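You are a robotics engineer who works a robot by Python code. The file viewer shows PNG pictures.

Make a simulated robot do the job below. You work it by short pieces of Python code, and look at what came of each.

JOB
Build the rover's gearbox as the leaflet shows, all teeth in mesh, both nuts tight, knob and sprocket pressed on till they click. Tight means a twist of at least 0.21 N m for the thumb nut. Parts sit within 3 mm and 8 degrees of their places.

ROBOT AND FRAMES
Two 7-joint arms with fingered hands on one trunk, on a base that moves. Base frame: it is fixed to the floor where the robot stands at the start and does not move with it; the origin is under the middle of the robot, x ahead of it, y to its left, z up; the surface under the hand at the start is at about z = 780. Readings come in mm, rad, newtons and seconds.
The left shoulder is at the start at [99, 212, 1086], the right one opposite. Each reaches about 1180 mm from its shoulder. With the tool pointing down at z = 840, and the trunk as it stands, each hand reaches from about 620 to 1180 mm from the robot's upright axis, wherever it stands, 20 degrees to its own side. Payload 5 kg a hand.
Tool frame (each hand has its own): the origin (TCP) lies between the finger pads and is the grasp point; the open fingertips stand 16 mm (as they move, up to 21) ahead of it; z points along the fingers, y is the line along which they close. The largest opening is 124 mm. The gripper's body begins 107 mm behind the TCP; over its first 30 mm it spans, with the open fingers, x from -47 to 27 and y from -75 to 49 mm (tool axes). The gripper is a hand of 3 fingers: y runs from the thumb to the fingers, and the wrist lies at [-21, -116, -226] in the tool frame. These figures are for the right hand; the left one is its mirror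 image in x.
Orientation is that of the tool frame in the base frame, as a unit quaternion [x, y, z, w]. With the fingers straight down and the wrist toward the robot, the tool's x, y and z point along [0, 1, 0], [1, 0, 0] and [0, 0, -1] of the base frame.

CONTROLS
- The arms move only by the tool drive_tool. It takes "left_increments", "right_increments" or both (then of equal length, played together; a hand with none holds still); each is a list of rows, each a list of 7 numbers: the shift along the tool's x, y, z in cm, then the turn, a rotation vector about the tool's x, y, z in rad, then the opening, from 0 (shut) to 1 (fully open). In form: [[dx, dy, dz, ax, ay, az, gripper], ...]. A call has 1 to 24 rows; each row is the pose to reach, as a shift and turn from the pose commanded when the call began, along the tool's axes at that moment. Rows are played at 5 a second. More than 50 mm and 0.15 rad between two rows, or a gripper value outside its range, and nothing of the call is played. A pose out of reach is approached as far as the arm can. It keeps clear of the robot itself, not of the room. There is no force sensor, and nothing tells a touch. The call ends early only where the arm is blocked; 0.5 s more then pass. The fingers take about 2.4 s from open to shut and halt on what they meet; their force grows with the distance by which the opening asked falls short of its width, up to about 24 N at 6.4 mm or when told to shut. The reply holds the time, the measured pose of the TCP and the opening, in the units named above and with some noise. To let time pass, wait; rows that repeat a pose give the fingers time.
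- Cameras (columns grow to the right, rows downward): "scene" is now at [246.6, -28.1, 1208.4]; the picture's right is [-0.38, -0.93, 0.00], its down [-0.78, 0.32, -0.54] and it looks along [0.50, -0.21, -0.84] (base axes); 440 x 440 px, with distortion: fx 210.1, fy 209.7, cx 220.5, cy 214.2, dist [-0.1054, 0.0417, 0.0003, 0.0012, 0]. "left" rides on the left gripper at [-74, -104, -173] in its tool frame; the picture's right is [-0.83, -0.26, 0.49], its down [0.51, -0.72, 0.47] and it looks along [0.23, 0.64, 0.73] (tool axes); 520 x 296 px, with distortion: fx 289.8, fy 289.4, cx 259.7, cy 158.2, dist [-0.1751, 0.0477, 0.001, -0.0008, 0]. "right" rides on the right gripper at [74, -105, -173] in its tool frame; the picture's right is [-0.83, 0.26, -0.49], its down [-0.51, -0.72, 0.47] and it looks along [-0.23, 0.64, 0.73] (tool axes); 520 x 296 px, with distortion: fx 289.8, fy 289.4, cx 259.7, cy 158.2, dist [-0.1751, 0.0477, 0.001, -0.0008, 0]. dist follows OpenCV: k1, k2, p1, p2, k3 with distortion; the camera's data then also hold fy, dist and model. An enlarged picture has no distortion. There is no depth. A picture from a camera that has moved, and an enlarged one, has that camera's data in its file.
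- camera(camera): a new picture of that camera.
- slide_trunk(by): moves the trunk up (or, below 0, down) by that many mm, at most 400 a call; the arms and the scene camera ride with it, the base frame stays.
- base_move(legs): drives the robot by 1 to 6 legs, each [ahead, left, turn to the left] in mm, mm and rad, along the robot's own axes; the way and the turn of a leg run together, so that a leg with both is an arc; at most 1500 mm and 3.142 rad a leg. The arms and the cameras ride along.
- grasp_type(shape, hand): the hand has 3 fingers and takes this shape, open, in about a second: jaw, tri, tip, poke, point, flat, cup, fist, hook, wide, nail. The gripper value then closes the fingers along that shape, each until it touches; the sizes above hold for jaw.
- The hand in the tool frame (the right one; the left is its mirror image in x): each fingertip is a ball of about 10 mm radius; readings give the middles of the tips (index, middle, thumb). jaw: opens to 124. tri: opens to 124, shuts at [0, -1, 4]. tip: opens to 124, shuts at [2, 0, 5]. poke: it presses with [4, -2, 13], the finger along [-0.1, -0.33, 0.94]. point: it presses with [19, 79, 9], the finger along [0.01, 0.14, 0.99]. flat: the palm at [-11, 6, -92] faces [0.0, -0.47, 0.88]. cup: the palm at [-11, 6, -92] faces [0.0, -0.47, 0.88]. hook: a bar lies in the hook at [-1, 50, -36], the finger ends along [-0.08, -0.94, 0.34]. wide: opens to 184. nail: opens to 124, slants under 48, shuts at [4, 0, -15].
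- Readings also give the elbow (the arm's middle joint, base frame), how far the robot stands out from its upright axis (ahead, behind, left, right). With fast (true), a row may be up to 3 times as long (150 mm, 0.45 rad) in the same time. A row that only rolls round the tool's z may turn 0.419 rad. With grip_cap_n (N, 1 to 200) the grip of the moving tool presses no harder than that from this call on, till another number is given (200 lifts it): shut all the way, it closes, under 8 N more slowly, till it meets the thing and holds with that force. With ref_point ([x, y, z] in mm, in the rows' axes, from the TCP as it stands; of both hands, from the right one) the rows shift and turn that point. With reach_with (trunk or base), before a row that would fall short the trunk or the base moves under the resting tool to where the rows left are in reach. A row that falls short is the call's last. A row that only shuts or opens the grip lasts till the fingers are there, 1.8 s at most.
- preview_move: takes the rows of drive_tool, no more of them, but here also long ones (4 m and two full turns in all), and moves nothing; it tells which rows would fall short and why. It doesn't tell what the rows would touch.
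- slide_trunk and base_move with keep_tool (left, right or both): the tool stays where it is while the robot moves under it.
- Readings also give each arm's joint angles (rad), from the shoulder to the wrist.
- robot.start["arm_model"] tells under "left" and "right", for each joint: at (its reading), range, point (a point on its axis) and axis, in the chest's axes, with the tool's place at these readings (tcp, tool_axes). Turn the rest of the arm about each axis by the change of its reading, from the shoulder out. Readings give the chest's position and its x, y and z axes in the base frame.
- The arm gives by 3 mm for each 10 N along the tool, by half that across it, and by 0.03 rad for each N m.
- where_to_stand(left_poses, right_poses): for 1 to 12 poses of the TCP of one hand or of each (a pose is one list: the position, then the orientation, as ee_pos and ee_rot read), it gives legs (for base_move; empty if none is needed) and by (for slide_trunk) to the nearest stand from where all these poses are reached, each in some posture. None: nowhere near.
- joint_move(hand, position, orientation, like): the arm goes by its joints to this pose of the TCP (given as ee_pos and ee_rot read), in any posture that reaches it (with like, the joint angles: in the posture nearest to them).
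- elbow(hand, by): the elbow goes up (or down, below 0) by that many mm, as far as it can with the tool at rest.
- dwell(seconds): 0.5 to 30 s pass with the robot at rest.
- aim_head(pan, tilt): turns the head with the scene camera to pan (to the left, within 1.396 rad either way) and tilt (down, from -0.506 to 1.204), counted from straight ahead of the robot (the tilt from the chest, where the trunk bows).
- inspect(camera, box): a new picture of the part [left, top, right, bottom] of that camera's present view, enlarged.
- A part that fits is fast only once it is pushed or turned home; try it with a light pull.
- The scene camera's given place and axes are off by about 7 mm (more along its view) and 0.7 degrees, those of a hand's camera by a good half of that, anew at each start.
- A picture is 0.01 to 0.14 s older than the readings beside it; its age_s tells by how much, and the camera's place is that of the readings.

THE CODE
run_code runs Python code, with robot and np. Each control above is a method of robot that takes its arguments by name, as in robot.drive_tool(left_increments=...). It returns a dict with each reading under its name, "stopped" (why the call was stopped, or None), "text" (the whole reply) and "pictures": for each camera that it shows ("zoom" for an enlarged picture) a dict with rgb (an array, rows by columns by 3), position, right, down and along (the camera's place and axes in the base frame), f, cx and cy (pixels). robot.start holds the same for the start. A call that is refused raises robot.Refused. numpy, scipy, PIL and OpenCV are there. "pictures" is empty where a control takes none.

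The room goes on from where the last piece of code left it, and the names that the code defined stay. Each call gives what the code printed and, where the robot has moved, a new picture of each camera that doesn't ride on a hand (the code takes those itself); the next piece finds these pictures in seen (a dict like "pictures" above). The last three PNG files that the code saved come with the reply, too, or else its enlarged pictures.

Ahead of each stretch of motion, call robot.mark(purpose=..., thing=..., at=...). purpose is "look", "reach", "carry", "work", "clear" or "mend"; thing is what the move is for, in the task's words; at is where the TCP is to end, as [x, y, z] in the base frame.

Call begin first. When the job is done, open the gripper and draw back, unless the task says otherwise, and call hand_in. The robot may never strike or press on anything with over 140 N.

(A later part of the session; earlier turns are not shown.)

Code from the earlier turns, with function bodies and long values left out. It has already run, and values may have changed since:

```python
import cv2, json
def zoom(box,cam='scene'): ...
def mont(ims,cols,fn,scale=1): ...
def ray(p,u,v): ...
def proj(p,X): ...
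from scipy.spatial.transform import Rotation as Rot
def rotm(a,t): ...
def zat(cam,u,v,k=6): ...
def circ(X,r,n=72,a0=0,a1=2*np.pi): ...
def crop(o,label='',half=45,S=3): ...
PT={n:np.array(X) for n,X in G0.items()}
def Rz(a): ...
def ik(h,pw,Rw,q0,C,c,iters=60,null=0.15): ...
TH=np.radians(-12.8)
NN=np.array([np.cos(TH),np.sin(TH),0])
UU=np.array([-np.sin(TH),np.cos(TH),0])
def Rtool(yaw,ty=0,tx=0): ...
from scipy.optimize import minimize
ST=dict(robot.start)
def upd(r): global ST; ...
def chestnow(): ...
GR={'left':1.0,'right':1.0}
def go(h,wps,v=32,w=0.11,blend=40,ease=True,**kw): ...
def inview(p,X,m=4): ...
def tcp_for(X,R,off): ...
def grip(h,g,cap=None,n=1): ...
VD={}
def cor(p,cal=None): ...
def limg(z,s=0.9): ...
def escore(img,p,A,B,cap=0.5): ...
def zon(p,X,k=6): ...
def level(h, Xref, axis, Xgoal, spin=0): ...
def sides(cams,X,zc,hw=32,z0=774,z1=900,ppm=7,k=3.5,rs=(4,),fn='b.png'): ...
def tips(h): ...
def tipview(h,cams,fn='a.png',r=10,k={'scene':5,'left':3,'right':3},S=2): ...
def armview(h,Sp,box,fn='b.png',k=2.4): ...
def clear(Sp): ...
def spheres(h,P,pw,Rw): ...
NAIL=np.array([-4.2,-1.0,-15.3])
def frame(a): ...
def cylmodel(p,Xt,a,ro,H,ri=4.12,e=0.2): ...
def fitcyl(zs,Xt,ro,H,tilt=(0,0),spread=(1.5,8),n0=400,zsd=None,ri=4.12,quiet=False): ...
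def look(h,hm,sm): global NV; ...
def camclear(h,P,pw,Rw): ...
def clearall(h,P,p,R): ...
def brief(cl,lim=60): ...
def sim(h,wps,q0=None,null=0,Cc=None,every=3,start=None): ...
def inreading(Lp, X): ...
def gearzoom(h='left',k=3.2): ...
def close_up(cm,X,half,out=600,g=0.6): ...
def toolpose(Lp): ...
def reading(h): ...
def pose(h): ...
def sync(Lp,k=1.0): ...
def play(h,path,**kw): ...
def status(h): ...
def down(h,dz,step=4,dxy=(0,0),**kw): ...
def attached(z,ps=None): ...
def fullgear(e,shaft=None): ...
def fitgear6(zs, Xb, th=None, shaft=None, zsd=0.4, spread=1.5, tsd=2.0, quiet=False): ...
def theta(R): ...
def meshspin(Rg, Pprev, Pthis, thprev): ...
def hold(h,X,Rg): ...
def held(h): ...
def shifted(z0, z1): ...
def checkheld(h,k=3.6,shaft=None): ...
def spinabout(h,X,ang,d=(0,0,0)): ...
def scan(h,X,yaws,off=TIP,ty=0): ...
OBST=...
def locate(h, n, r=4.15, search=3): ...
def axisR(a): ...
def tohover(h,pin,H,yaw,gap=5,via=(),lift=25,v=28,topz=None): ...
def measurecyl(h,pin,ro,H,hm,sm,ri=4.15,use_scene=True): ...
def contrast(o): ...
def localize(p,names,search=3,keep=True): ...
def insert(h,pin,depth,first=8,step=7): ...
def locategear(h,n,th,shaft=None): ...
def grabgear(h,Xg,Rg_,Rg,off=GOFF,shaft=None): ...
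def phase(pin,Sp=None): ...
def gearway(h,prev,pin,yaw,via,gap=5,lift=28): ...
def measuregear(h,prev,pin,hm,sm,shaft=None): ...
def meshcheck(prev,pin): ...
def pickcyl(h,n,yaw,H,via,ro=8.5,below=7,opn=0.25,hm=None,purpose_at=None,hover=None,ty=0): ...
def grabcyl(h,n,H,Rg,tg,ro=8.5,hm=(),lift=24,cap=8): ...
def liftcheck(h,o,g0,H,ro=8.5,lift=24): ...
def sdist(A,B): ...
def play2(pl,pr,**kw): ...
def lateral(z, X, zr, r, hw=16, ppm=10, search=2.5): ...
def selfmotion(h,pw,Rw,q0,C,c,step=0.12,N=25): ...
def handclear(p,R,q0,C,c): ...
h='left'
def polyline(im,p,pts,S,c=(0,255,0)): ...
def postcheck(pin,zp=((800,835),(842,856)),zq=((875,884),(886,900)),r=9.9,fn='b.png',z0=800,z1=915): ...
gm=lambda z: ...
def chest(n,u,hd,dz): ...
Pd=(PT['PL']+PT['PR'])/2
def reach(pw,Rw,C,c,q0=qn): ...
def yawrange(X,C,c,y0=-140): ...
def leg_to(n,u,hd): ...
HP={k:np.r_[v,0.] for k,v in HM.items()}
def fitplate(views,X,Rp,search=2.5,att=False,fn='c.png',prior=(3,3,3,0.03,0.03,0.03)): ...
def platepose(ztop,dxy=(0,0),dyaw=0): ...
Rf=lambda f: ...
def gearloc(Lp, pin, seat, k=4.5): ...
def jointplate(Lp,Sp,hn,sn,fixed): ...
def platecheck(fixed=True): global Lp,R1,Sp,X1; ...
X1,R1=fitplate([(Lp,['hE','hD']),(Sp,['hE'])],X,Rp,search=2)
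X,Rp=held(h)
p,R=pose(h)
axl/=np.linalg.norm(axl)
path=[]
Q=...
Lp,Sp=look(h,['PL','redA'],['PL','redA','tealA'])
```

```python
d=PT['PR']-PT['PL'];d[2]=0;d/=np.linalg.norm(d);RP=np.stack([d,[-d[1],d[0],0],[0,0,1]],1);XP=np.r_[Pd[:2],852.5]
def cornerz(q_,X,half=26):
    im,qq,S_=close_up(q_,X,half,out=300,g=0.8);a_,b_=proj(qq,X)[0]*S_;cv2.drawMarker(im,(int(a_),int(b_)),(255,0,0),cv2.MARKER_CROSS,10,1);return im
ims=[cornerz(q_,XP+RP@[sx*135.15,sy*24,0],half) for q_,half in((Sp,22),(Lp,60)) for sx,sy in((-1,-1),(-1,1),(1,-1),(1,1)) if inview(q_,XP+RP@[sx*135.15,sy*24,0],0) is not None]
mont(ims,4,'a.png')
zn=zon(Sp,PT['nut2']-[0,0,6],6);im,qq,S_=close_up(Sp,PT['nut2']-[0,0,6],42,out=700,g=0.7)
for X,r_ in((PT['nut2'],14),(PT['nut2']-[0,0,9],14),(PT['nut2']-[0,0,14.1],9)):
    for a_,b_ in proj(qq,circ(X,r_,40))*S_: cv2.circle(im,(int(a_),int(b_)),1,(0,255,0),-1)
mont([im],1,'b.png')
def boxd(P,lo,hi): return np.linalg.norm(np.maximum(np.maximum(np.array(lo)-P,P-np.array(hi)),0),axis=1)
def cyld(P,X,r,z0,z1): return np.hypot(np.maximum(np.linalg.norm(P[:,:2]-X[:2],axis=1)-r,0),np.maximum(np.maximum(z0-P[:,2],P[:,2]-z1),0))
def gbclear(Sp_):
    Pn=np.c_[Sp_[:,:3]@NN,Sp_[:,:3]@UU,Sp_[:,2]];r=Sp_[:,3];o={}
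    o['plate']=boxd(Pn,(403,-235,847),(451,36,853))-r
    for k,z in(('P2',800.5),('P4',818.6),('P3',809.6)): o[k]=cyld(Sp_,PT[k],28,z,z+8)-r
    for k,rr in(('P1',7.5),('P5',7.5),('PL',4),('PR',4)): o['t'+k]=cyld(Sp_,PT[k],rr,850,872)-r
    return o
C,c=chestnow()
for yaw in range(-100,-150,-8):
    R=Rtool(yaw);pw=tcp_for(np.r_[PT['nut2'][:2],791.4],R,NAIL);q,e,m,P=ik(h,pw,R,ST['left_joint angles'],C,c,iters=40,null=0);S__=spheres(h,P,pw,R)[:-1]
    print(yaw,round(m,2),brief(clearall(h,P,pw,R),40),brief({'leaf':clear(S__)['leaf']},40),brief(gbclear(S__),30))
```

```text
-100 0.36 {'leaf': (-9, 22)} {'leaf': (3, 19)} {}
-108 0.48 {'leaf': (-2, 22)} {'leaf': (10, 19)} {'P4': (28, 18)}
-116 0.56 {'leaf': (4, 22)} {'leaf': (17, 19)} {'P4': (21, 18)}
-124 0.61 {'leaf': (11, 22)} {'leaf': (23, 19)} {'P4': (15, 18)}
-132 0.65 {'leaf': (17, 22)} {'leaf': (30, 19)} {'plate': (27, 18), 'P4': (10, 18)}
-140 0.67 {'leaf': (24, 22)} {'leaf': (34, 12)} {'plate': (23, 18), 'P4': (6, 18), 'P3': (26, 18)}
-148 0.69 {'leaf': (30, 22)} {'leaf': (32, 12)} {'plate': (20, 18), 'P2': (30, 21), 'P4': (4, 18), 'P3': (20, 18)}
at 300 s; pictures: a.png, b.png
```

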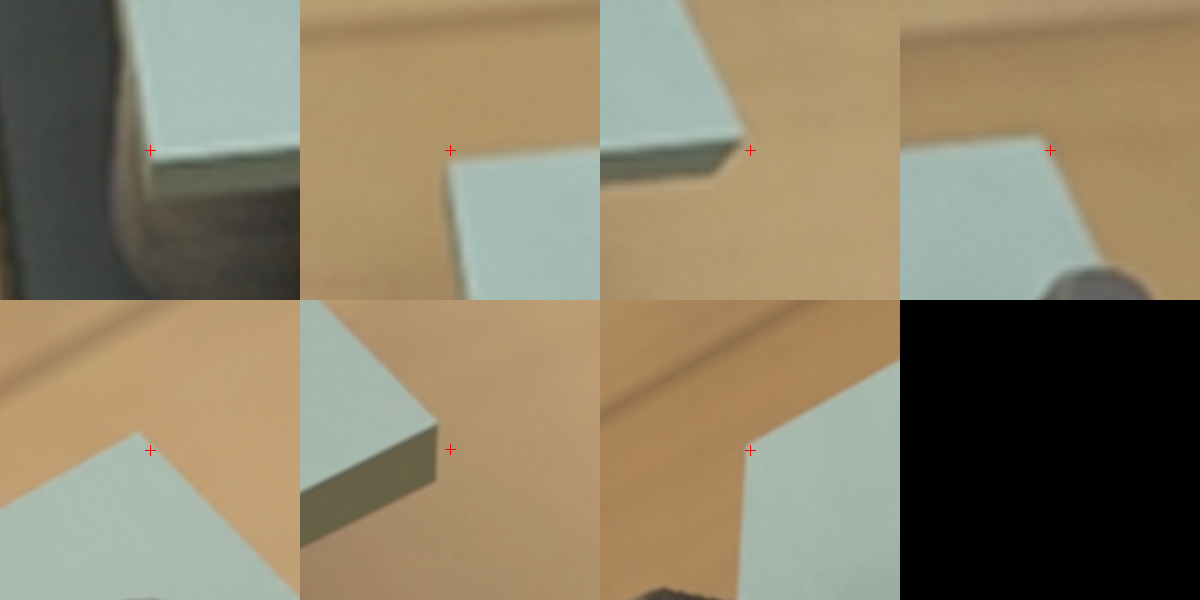

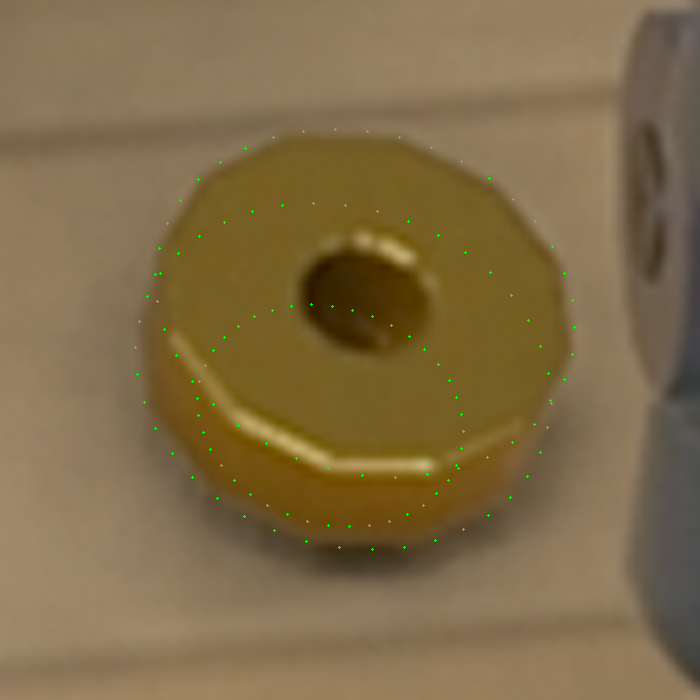

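```python
NUT=dict(ap=13.4,t=9.0,ri=4.05)
def nutmodel(p,X,R,e=0.2):
    ap,t,ri=NUT['ap'],NUT['t'],NUT['ri'];A=[];B=[];hw=ap*np.tan(np.pi/12);s=np.linspace(-0.85,0.85,6)*hw;cam=R.T@(p['position']-X)
    for k in range(12):
        n=np.array([np.cos(k*np.pi/6),np.sin(k*np.pi/6),0]);tt=np.array([-n[1],n[0],0]);P=n*ap+s[:,None]*tt
        front=(cam-n*ap)@n>0
        if front:
            A.append(P-n*e-[0,0,t-0.3]);B.append(P+n*e-[0,0,t-0.3])
            A.append(P[::2]-n*(e+0.35));B.append(P[::2]+n*(e-0.35)-[0,0,0.3])
        else: A.append(P-n*e-[0,0,0.3]);B.append(P+n*e-[0,0,0.3])
    A.append(circ([0,0,-0.2],ri-e,30));B.append(circ([0,0,-0.2],ri+e,30))
    return np.vstack(A)@R.T+X,np.vstack(B)@R.T+X
def fitnut(zs,Xt,ph=None,spread=(1.5,3),zsd=0.3,n0=500,tilt=(0,0),tsd=None,quiet=False):
    P=[cor(z) for z in zs];I=[limg(z,0.9) for z in zs];Xt=np.array(Xt,float)
    def un(x): return Xt+x[:3],Rot.from_rotvec(np.radians([-x[4]*4,x[3]*4,0])).as_matrix()@Rz(np.radians(x[5]*5))
    def sc(x,e=0.2):
        X,R=un(x);return -np.mean([escore(im,p,*nutmodel(p,X,R,e),cap=0.35) for im,p in zip(I,P)])+0.01*(x[2]/zsd)**2+(0.01*((x[3]*4-tilt[0])**2+(x[4]*4-tilt[1])**2)/tsd**2 if tsd else 0)
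    rng=np.random.default_rng(0);sd=np.array([spread[0],spread[0],zsd,spread[1]/4,spread[1]/4,0.6])*0.6
    C=np.r_[0,0,0,np.array(tilt)/4,(ph or 0)/5]+rng.normal(size=(n0,6))*sd
    if ph is None: C[:,5]=rng.uniform(0,6,n0)
    for e in(0.7,0.5,0.35,0.25):
        s=np.array([sc(c,e) for c in C]);el=C[np.argsort(s)[:max(12,len(C)//14)]]
        C=np.vstack([el,el[rng.integers(len(el),size=130)]+rng.normal(size=(130,6))*(np.minimum(el.std(0),0.8)*0.5+0.05)])
    fs=[minimize(sc,c,method='Nelder-Mead',options=dict(xatol=0.01,fatol=1e-5,maxfev=350,initial_simplex=c+np.r_[np.zeros((1,6)),np.eye(6)*0.2])) for c in el[:2]]
    f=min(fs,key=lambda f:f.fun);X,R=un(f.x);ims=[]
    for z,p in zip(zs,P):
        A,B=nutmodel(p,X,R);ring=proj(p,(A+B)/2);u,v=(ring.min(0)+ring.max(0))/2;hf=int(np.ptp(ring,axis=0).max()*0.7)+5;S_=max(1,round(300/hf))
        ims.append(cv2.resize(crop(dict(z=dict(z,rgb=np.clip((z['rgb']/255.)**0.7*255,0,255).astype(np.uint8)),u=u,v=v,ring=ring),half=hf,S=S_),(600,600),interpolation=cv2.INTER_AREA))
    if not quiet: print('nut top',X.round(2),'tilt',np.degrees(R[:2,2]).round(1),'flat at %.1f'%((f.x[5]*5)%30),'score',round(-f.fun,3))
    return X,R,ims
Xn,Rn,ims=fitnut([zn],PT['nut2'],spread=(1,0.3),tsd=0.5)
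X1_,Rn1,ims1=fitnut([zon(Sp,PT['nut1']-[0,0,6],6)],PT['nut1'],spread=(1.5,0.3),tsd=0.5)
mont(ims+ims1,2,'a.png')
print([round((np.degrees(theta(Rn))+12.8)%30+30*k,1) for k in range(-6,-2)],[round((np.degrees(theta(Rn1))+12.8)%30+30*k,1) for k in range(-5,-1)])
```

```text
nut top [ 489.54 -208.56  791.21] tilt [-0.1  0.2] flat at 7.3 score 0.452
nut top [ 785.74 -218.13  791.17] tilt [-0.1  0. ] flat at 29.9 score 0.281
[np.float64(-159.9), np.float64(-129.9), np.float64(-99.9), np.float64(-69.9)] [np.float64(-137.3), np.float64(-107.3), np.float64(-77.3), np.float64(-47.3)]
at 300 s; pictures: a.png
```

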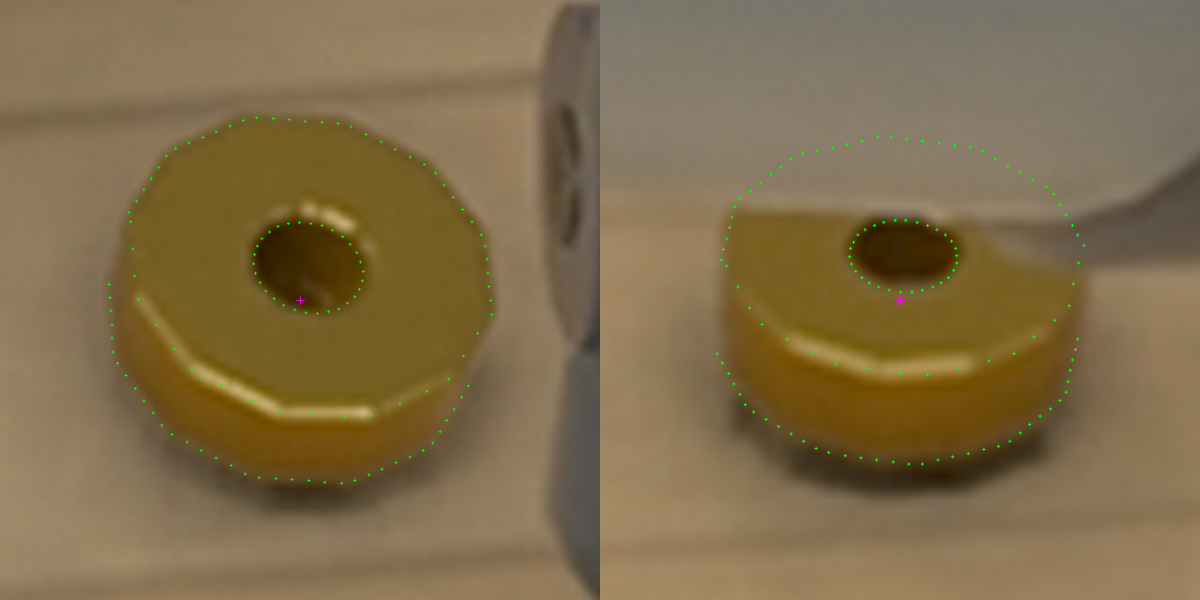

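```python
PT['nut2']=np.r_[Xn[:2],791.2];OBST['nut2']=(14,791)
p,R=pose(h);go(h,[(p+[0,0,52],R)],v=24)
Rg=Rtool(-129.9);tgn=tcp_for(np.r_[Xn[:2],792],Rg,NAIL);tgn[2]=776.3
robot.mark(purpose='reach',thing='first thumb nut',at=[float(x) for x in tgn])
upd(robot.grasp_type(shape='nail',hand='left'));GR[h]=1.0
wps=[(np.r_[tgn[:2],903],Rtool(-140),0.5),(np.r_[tgn[:2],880],Rg,0.3),(np.r_[tgn[:2],835],Rg,0.3)]
go(h,wps,v=22,w=0.11,blend=20)
Lp,Sp=look(h,['redA','PL'],['PL','redA']);sync(Lp)
u_,v_=inview(Sp,pose(h)[0]+[0,0,40]);armview(h,Sp,[u_-35,v_-35,u_+35,v_+35],k=2.6)
mont([Lp['rgb']],1,'a.png',2.5);print(ST['left_fingertips'])
```

```text
left cmd [ 391.4 -190.7  907. ] read-cmd [ 0.  -0.2  0.6] nu [423.9 -99.2] yaw 180.7 tilt [-0.28  0.49] open 64.3 q [ 2.101  0.281 -1.808  1.71   2.248 -1.337 -1.634] E [ 540.  312. 1231.] {'cam': (23, 0)} t 301.5
left cmd [ 491.3 -212.5  835. ] read-cmd [ 0.2  0.7 -0.5] nu [526.2 -98.4] yaw -129.9 tilt [-0.  0.] open 37.5 q [ 2.054  0.431 -1.916  1.655  2.155 -0.855 -1.136] E [ 536.  385. 1210.] {'leaf': (45, 22), 'cam': (56, 0)} t 305.4
l76 delta [ 0.36  1.02 -0.06  0.11  0.22  1.32] {'redA': 0.2, 'PL': 0.28} dropped []
s76 delta [-0.02  0.03  0.01 -0.03 -0.02 -0.  ] {'PL': 0.08, 'redA': 0.08} dropped []
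sync [ 0.2   0.06 -0.67] [ 0.37  0.2  -0.29]
[[-3.2, 29.0, -14.4], [12.8, -4.6, -56.3], [-2.0, -29.8, -16.3]]
at 305 s; pictures: scene, c.png, b.png, a.png
```

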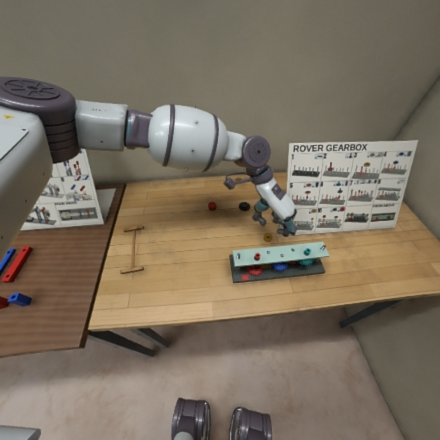

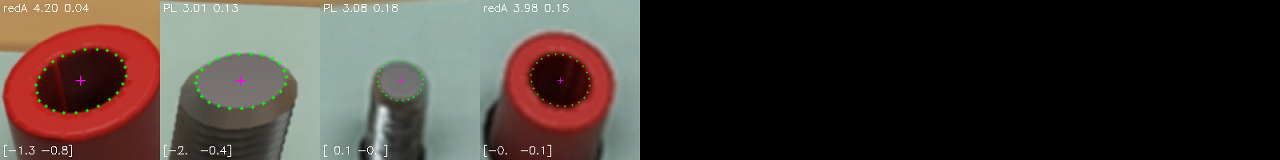

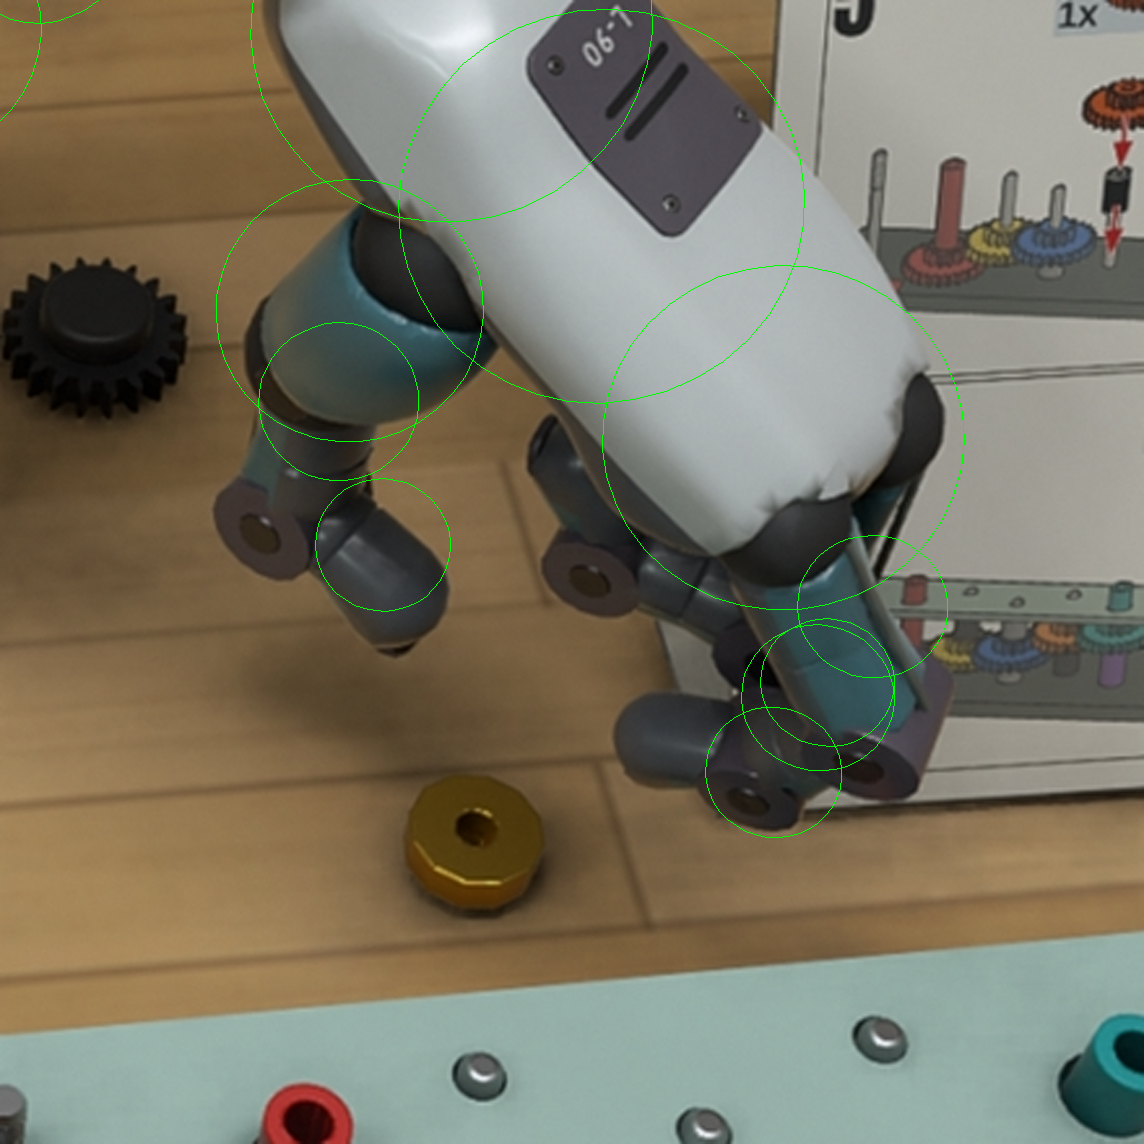

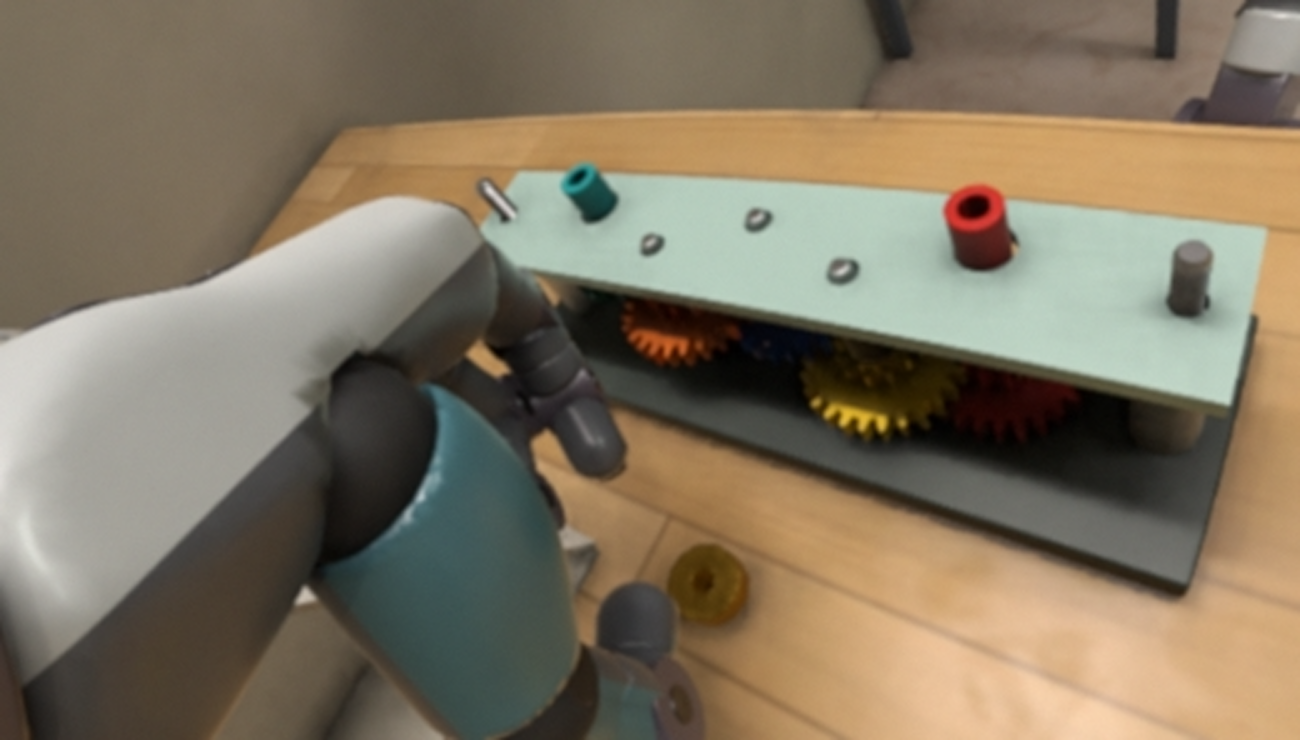

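```python
za=zoom([u_-35,v_-35,u_+35,v_+35]);za['cam']='scene';za['tag']=Sp['tag'];pa=cor(za);p,R=pose(h)
for nm,uv,x in(('iPIP',(865,770),-15),('iDIP',(748,800),-14),('tIP',(258,535),-12),('mDIP',(590,580),3),('iMCP',(785,535),-9),('mMCP',(915,420),16),('mPIP',(745,655),5)):
    o_,d_=ray(pa,uv[0]/2.6,uv[1]/2.6);o_=R.T@(o_-p);d_=R.T@d_;t=(x-o_[0])/d_[0];print(nm,(o_+t*d_).round(0))
```

```text
iPIP [-15.  65. -45.]
iDIP [-14.  48. -20.]
tIP [-12. -56. -22.]
mDIP [  3.   5. -37.]
iMCP [ -9.  37. -85.]
mMCP [ 16.  46. -98.]
mPIP [  5.  36. -35.]
at 305 s; pictures: 1316_zoom.png
```

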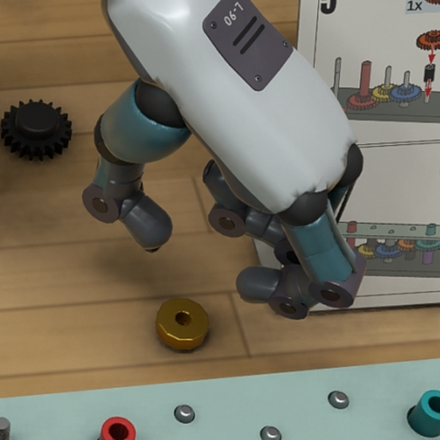

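```python
NAILN=np.array([-3.6,-0.8,-15.3])
Rg=Rtool(-122);tgn=tcp_for(np.r_[Xn[:2],792],Rg,NAILN);tgn[2]=776.3
go(h,[(tgn+[0,0,45],Rg),(tgn+[0,0,24],Rg)],v=12,blend=10)
Lp,Sp=look(h,['redA','PL'],['PL','redA']);sync(Lp)
zl=zon(Lp,PT['nut2']-[0,0,4],6)
Xn2,Rn2,ims=fitnut([attached(zl)],PT['nut2'],ph=7.3,spread=(1.5,0.3),tsd=0.5,zsd=0.2)
u_,v_=inview(Sp,pose(h)[0]+[0,0,30]);za=zoom([u_-35,v_-35,u_+35,v_+35])
mont([ims[0],cv2.resize(za['rgb'],(600,600),interpolation=cv2.INTER_CUBIC)],2,'a.png',1.3);mont([Lp['rgb']],1,'b.png',2.5)
```

```text
left cmd [ 491.5 -211.7  800.3] read-cmd [-1.4  1.1  1.7] nu [526.2 -97.5] yaw -122.0 tilt [0. 0.] open 36.8 q [ 2.04   0.44  -1.977  1.681  2.087 -0.707 -1.004] E [ 534.  390. 1205.] {'leaf': (22, 22), 'cam': (56, 0)} t 306.9
l77 delta [ 0.4   1.16 -0.31  0.37  0.22  1.08] {'redA': 0.22, 'PL': 0.31} dropped []
s77 delta [ 0.02  0.07  0.   -0.07  0.02 -0.01] {'PL': 0.17, 'redA': 0.13} dropped []
sync [-0.57  0.02  0.39] [-0.01 -0.04  0.07]
nut top [ 488.63 -209.09  791.21] tilt [-0.2 -0.1] flat at 10.9 score 0.596
at 307 s; pictures: scene, c.png, a.png, b.png
```

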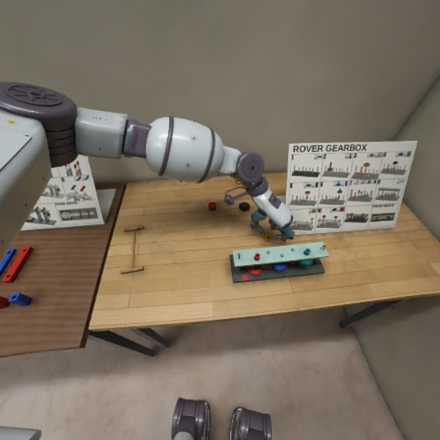

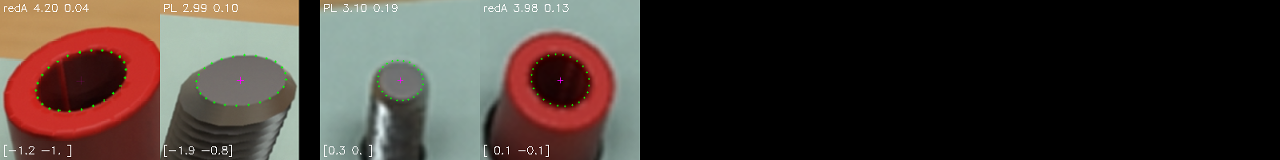

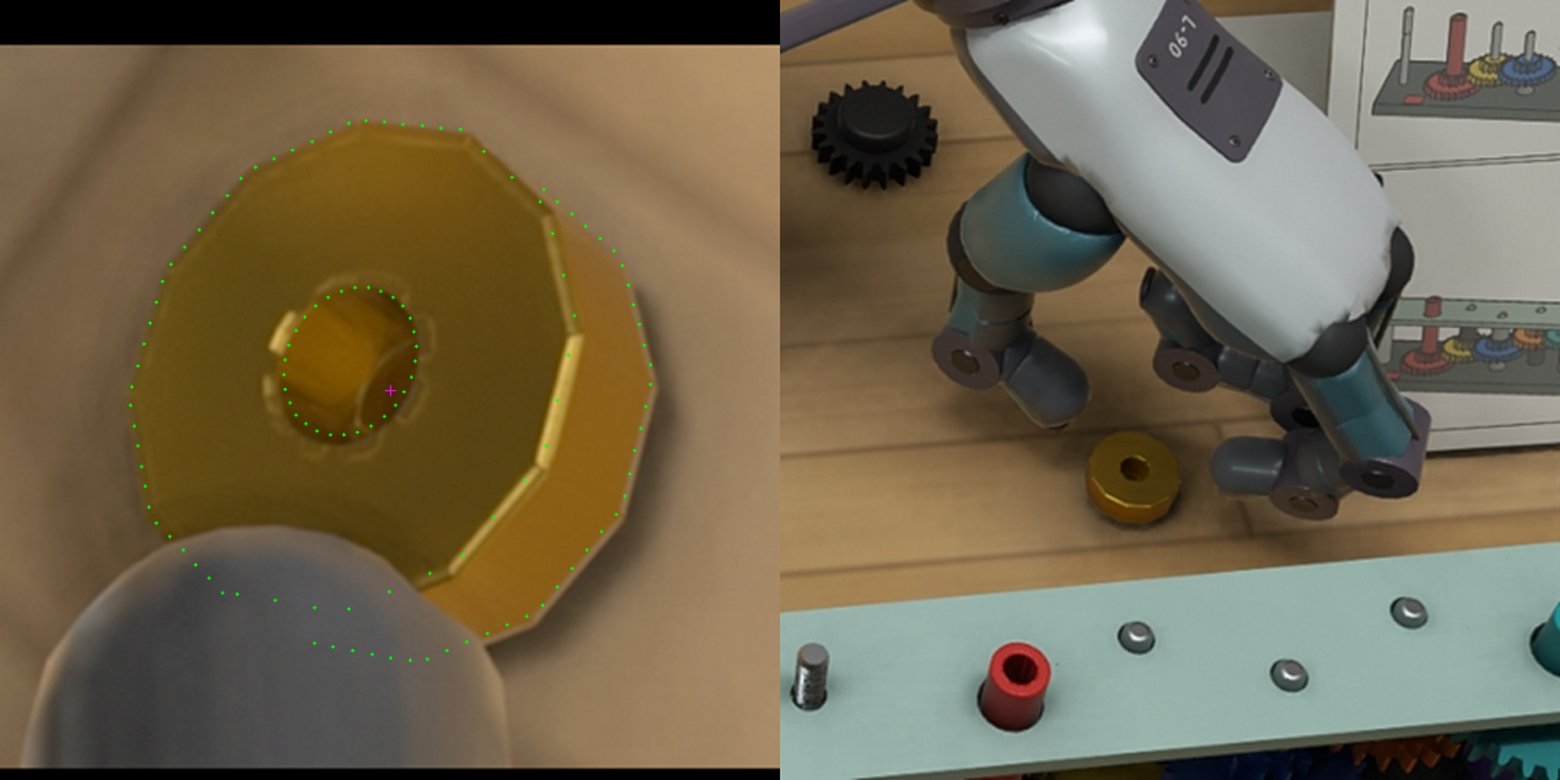

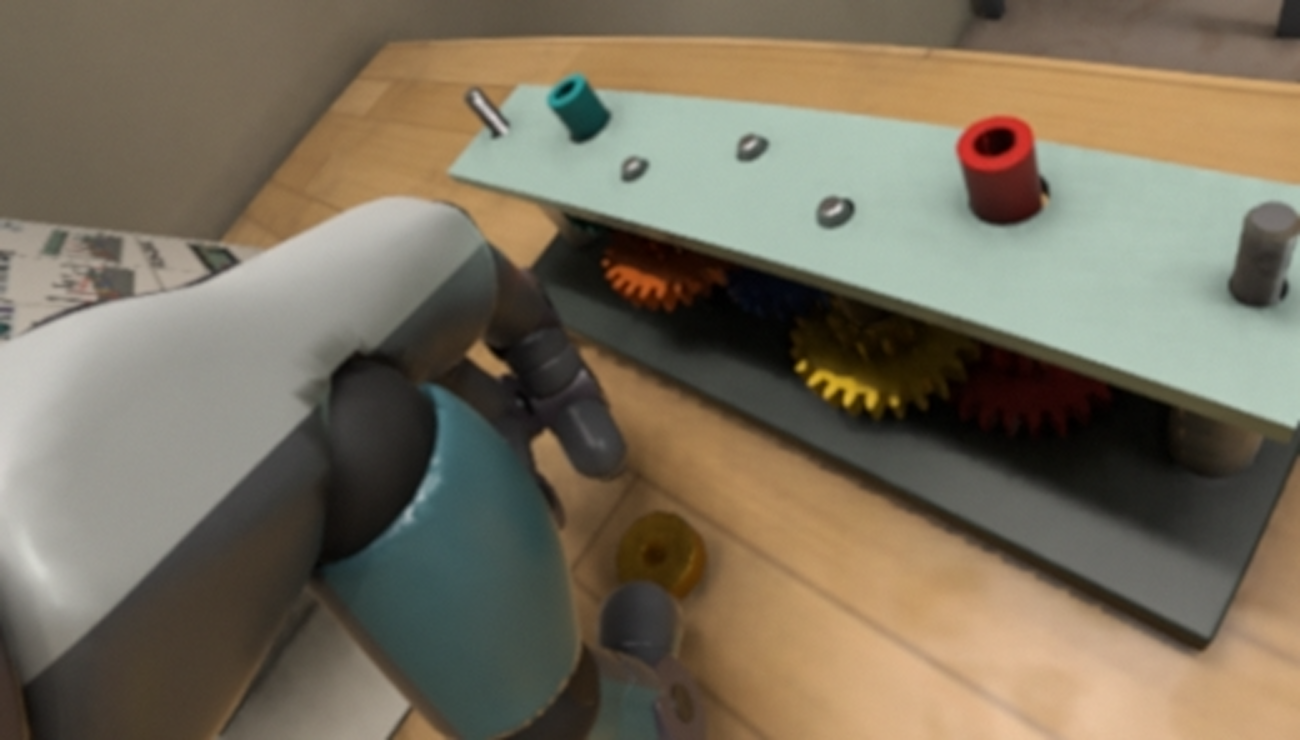

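```python
NUT.update(ap=13.55,ri=4.15)
Rg=Rtool(-124.5);t2=tcp_for(np.r_[Xn2[:2],792],Rg,NAILN);t2[2]=776.0
go(h,[(t2+[0,0,14],Rg),(t2,)],v=7,blend=8)
grip(h,0,cap=7,n=2);g0=zat(h,268,210,5)
robot.mark(purpose='carry',thing='first thumb nut',at=[float(x) for x in np.r_[PT['PR'][:2],872]])
down(h,-16,8);g1=zat(h,268,210,5)
upd(robot.dwell(seconds=0.8));g2=zat(h,268,210,5)
Xh,Rh,ims=fitnut([attached(g2)],np.r_[Xn2[:2],791.2+16],ph=10.9,spread=(1.5,5),zsd=1.0);hold(h,Xh,Rh)
mont([gm(g0),gm(g1),gm(g2)],3,'a.png',1.8);mont(ims,1,'b.png');print(ST['left_opening'],ST['left_fingertips'])
```

```text
left cmd [ 490.5 -212.3  776. ] read-cmd [ 0.  -0.   0.4] nu [525.3 -98.3] yaw -124.5 tilt [0. 0.] open 36.8 q [ 1.988  0.426 -1.96   1.639  2.084 -0.735 -1.072] E [ 534.  384. 1182.] {'leaf': (12, 22), 'cam': (57, 0)} t 308.4
left open 21.1 [[-5.3, 19.4, -14.8], [12.9, -4.2, -66.9], [-2.8, -22.9, -17.7]] [491.6, -212.1, 775.5] t 310.1
cmd [ 490.5 -212.3  792. ] read-cmd [-0.3  0.4  0.4] open 21.0
nut top [ 488.31 -209.21  807.14] tilt [-1.3  1. ] flat at 9.3 score 0.582
21.0 [[-5.3, 19.4, -14.8], [12.4, -2.7, -70.7], [-2.8, -22.9, -17.7]]
at 312 s; pictures: scene, a.png, b.png
```

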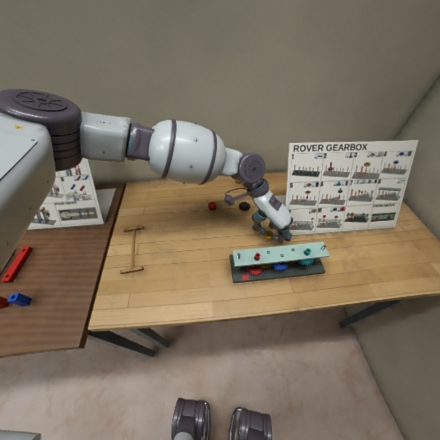

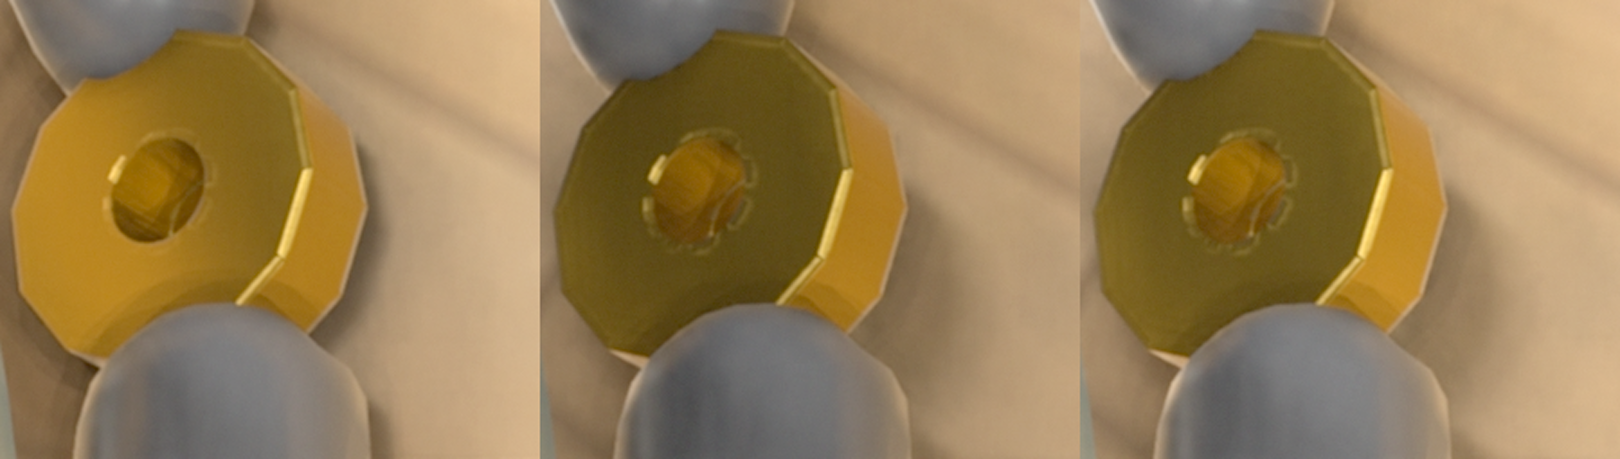

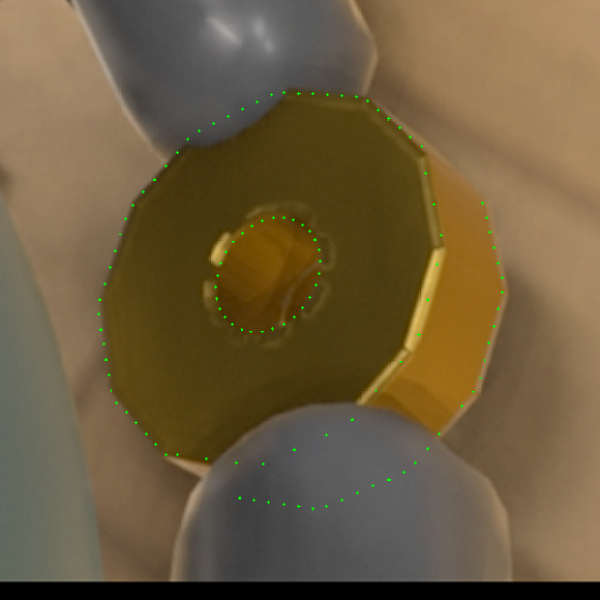

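```python
def nuthover(pin,yaw,gap=4):
    X,Rn_=held(h);p,R=pose(h);y0=np.arctan2(R[1,1],R[0,1])-TH;spin=(np.radians(yaw)-y0+np.pi)%(2*np.pi)-np.pi
    return level(h,X,Rn_[:,2],np.r_[PT[pin][:2],872.4+gap+14.1],spin)
def measurenut(pin,hm,sm,zsd=1.5):
    global Lp,Sp
    Lp,Sp=look(h,hm,sm);sync(Lp);X,Rn_=held(h)
    X1,R1,ims=fitnut([zon(Lp,X-[0,0,5],5),zon(Sp,X-[0,0,5],6)],X,ph=np.degrees(theta(Rn_)),tilt=np.degrees(Rn_[:2,2]),spread=(1.5,3),zsd=zsd);hold(h,X1,R1)
    print('moved in hand',(X1-X).round(2),'foot off post',(X1-R1[:,2]*14.1-PT[pin]).round(2));mont(ims,2,'a.png')
    sides([Sp,Lp],PT[pin],870,hw=28,z0=835,z1=910,ppm=9,k=5,rs=(4,13.8),fn='b.png');return X1,R1
OBST.pop('nut2',None);p,R=pose(h);tg,Rt=nuthover('PR',-120)
wps=[(np.r_[p[:2],895],R),(np.r_[p[:2]*0.5+tg[:2]*0.5,905],R),(tg+[0,0,22],Rt),(tg,)]
sim(h,wps);go(h,wps,v=22,blend=30)
X1,R1=measurenut('PR',['tealA','redA'],['PL','redA','tealA'])
```

```text
0 [525. -98. 805.] err 0 marg 0.61 [ 2.03  0.44 -1.96  1.67  2.1  -0.75 -1.05] E [ 536.  387. 1201.] {'leaf': (27, 22), 'cam': (57, 0)}
3 [ 523. -101.  888.] err 0 marg 0.65 [ 2.14  0.46 -1.91  1.73  2.15 -0.81 -0.99] E [ 535.  398. 1250.] {'cam': (57, 0)}
6 [ 474. -166.  904.] err 0 marg 0.64 [ 2.18  0.33 -1.92  1.75  2.12 -0.74 -0.83] E [ 539.  338. 1269.] {'cam': (57, 0)}
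9 [ 430. -224.  886.] err 0 marg 0.59 [ 2.19  0.2  -1.97  1.73  2.08 -0.62 -0.65] E [ 537.  274. 1275.] {'cam': (57, 0)}
10 [ 430. -224.  875.] err 0 marg 0.59 [ 2.18  0.19 -1.98  1.72  2.07 -0.61 -0.65] E [ 537.  272. 1269.] {'cam': (57, 0)}
min {'leaf': 27, 'leaf2': 250, 'wall': 206, 'side': 404, 'low': 163, 'cam': 57} margin 0.59 err 0.0
left cmd [ 369.3 -313.6  875.3] read-cmd [ 1.5 -0.8 -0.8] nu [ 429.7 -224. ] yaw -120.0 tilt [-1.61  0.22] open 21.0 q [ 2.178  0.194 -1.979  1.719  2.072 -0.613 -0.656] E [ 536.  272. 1269.] {'cam': (59, 0)} t 315.1
l78 delta [ 0.94 -0.71  0.03  0.63  0.73 -0.34] {'tealA': 0.05} dropped []
s78 delta [-0.03  0.03  0.   -0.03 -0.04 -0.02] {'PL': 0.11, 'redA': 0.06, 'tealA': 0.03} dropped []
sync [ 1.72 -0.42 -0.4 ] [0.16 0.12 0.06]
nut top [ 369.21 -310.57  891.11] tilt [0.2 0.4] flat at 13.0 score 0.54
moved in hand [0.16 0.9  1.  ] foot off post [1.86 0.33 4.93]
at 315 s; pictures: scene, c.png, a.png, b.png
```

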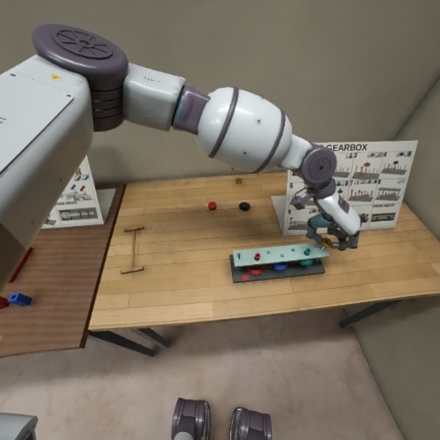

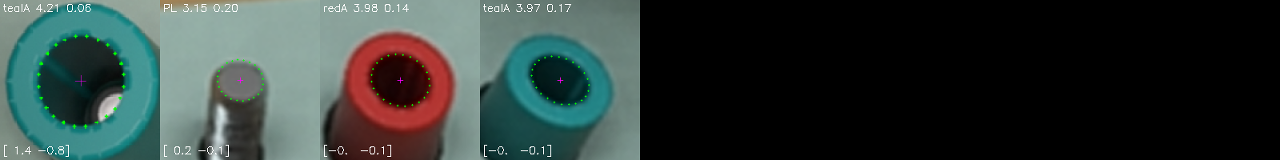

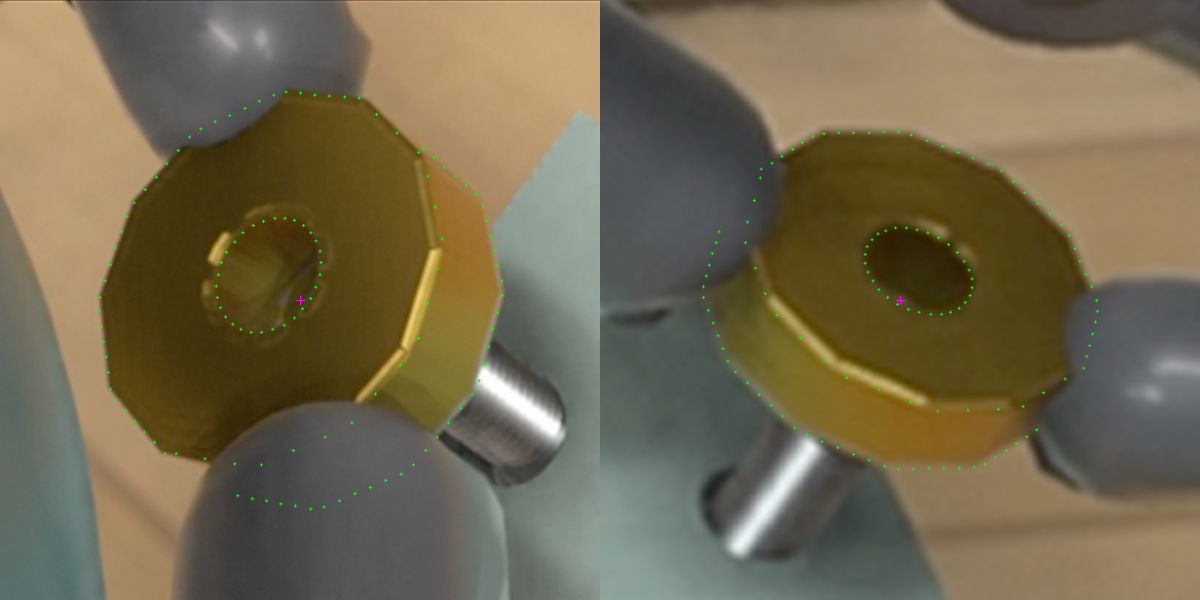

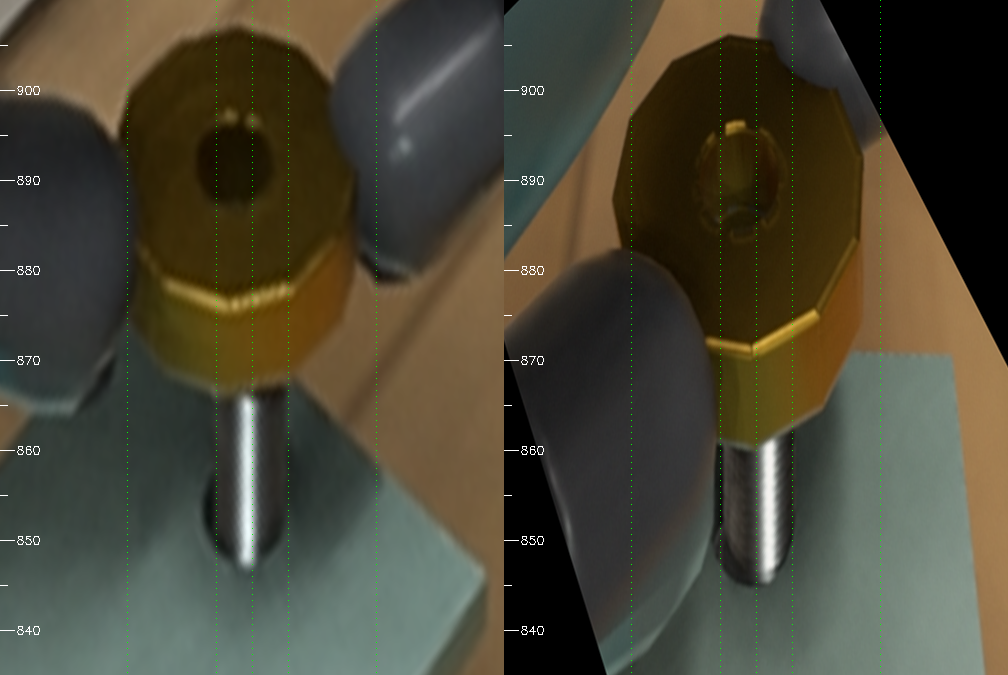

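```python
X,Rn_=held(h);tg,Rt=level(h,X,Rn_[:,2],np.r_[PT['PR'][:2]+[0.1,0.1],872.4+2.5+14.1])
play(h,[(tg-[0,0,d],Rt,0) for d in(0,0.01,1.6,3.2,4.8,6.5)]);print((reading(h)[0]-pose(h)[0]).round(1),ST['left_opening'])
print('expected top',held(h)[0].round(2))
X1,R1=measurenut('PR',['tealA'],['PL','redA','tealA'],zsd=4)
```

```text
[-0.5  0.3  1.1] 21.0
expected top [ 367.4  -310.91  882.5 ]
l79 delta [-0.02 -0.22  0.07  0.23 -0.03 -0.03] {'tealA': 0.01} dropped []
s79 delta [ 0.03  0.04  0.07 -0.03 -0.02 -0.03] {'PL': 0.17, 'redA': 0.01, 'tealA': 0.16} dropped []
sync [-0.92  0.05  0.45] [-0.14 -0.18  0.02]
nut top [ 366.46 -310.46  883.55] tilt [-1.1 -0.3] flat at 11.2 score 0.561
moved in hand [0.04 0.36 0.61] foot off post [-0.58  0.63 -2.63]
at 317 s; pictures: scene, c.png, a.png, b.png
```

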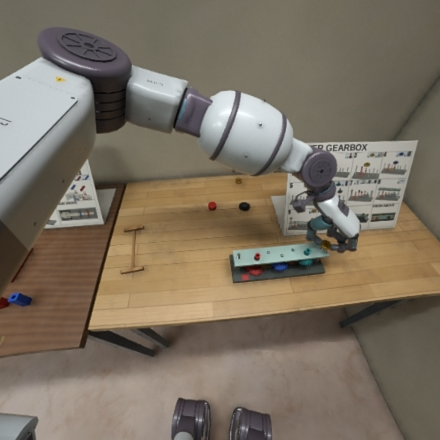

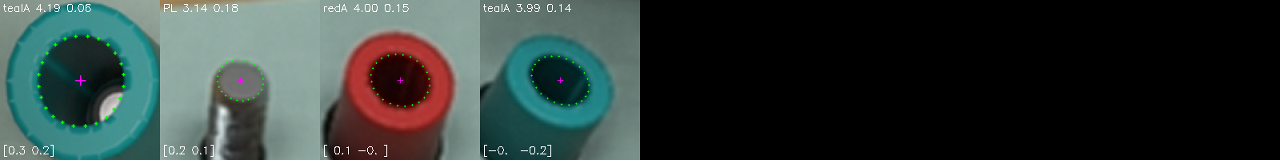

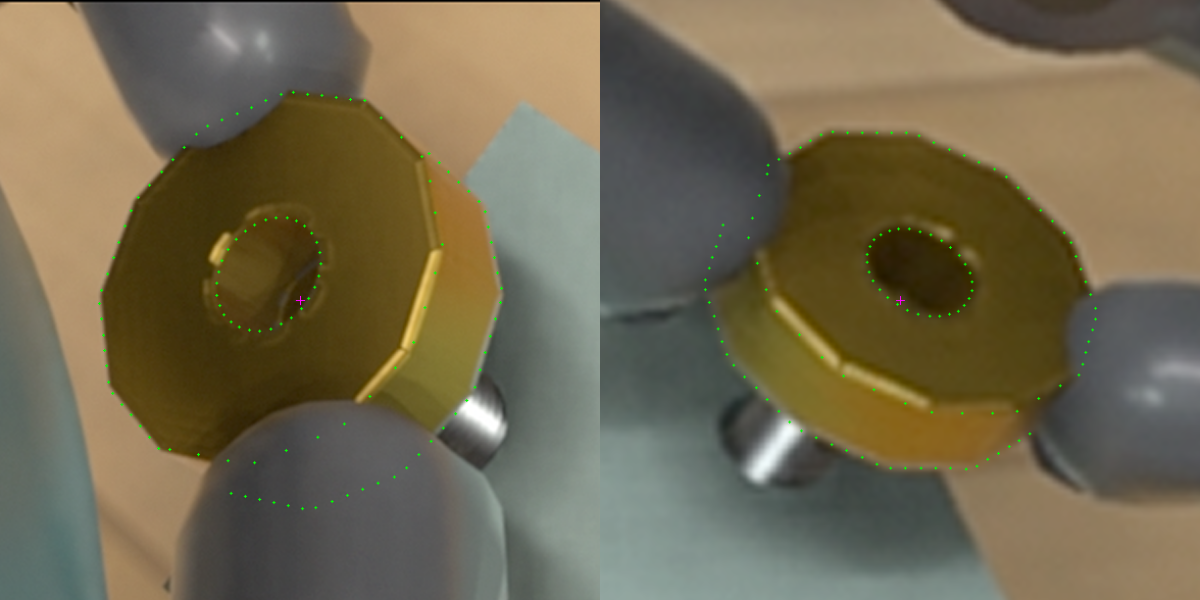

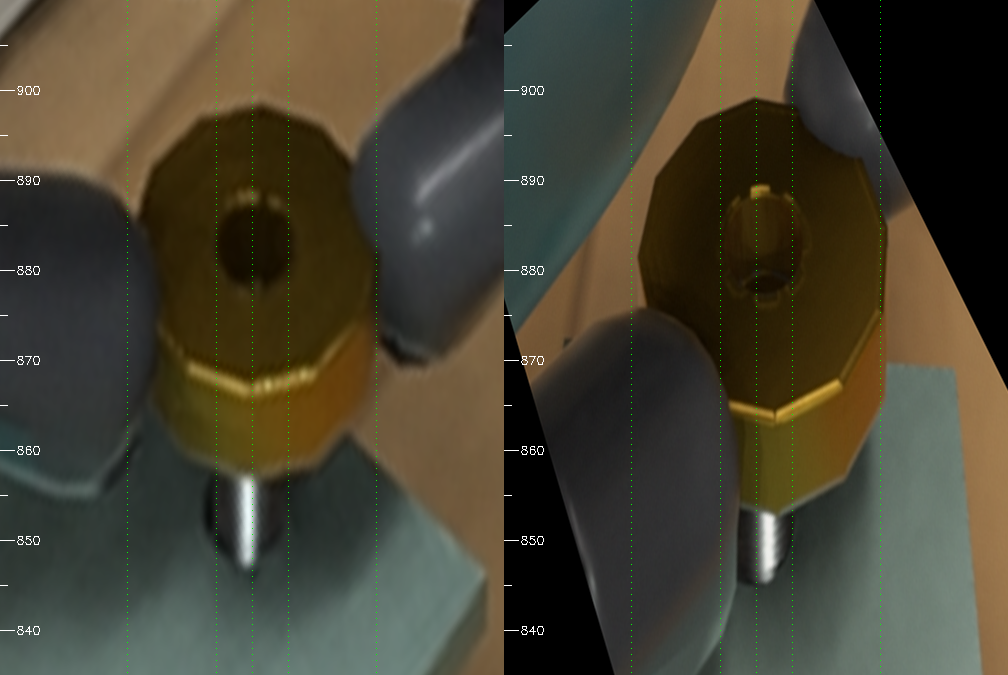

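```python
down(h,4,1.4,dxy=(0.4,-0.2));print('expected top',held(h)[0].round(2))
X1,R1=measurenut('PR',['tealA'],['PL','redA','tealA'],zsd=4)
```

```text
cmd [ 368.8 -314.4  862.7] read-cmd [0.3 0.  0.2] open 21.0
expected top [ 366.86 -310.66  879.55]
l80 delta [ 0.04  0.83 -0.21 -0.73  0.08  0.1 ] {'tealA': 0.04} dropped []
s80 delta [ 0.04  0.04  0.03 -0.04  0.02 -0.  ] {'PL': 0.1, 'redA': 0.04, 'tealA': 0.08} dropped []
sync [-0.43  0.28  0.2 ] [0.09 0.07 0.07]
nut top [ 366.43 -310.63  879.32] tilt [-0.7  0.2] flat at 12.0 score 0.567
moved in hand [-0.02 -0.23 -0.44] foot off post [-0.69  0.33 -6.87]
at 318 s; pictures: scene, c.png, a.png, b.png
```

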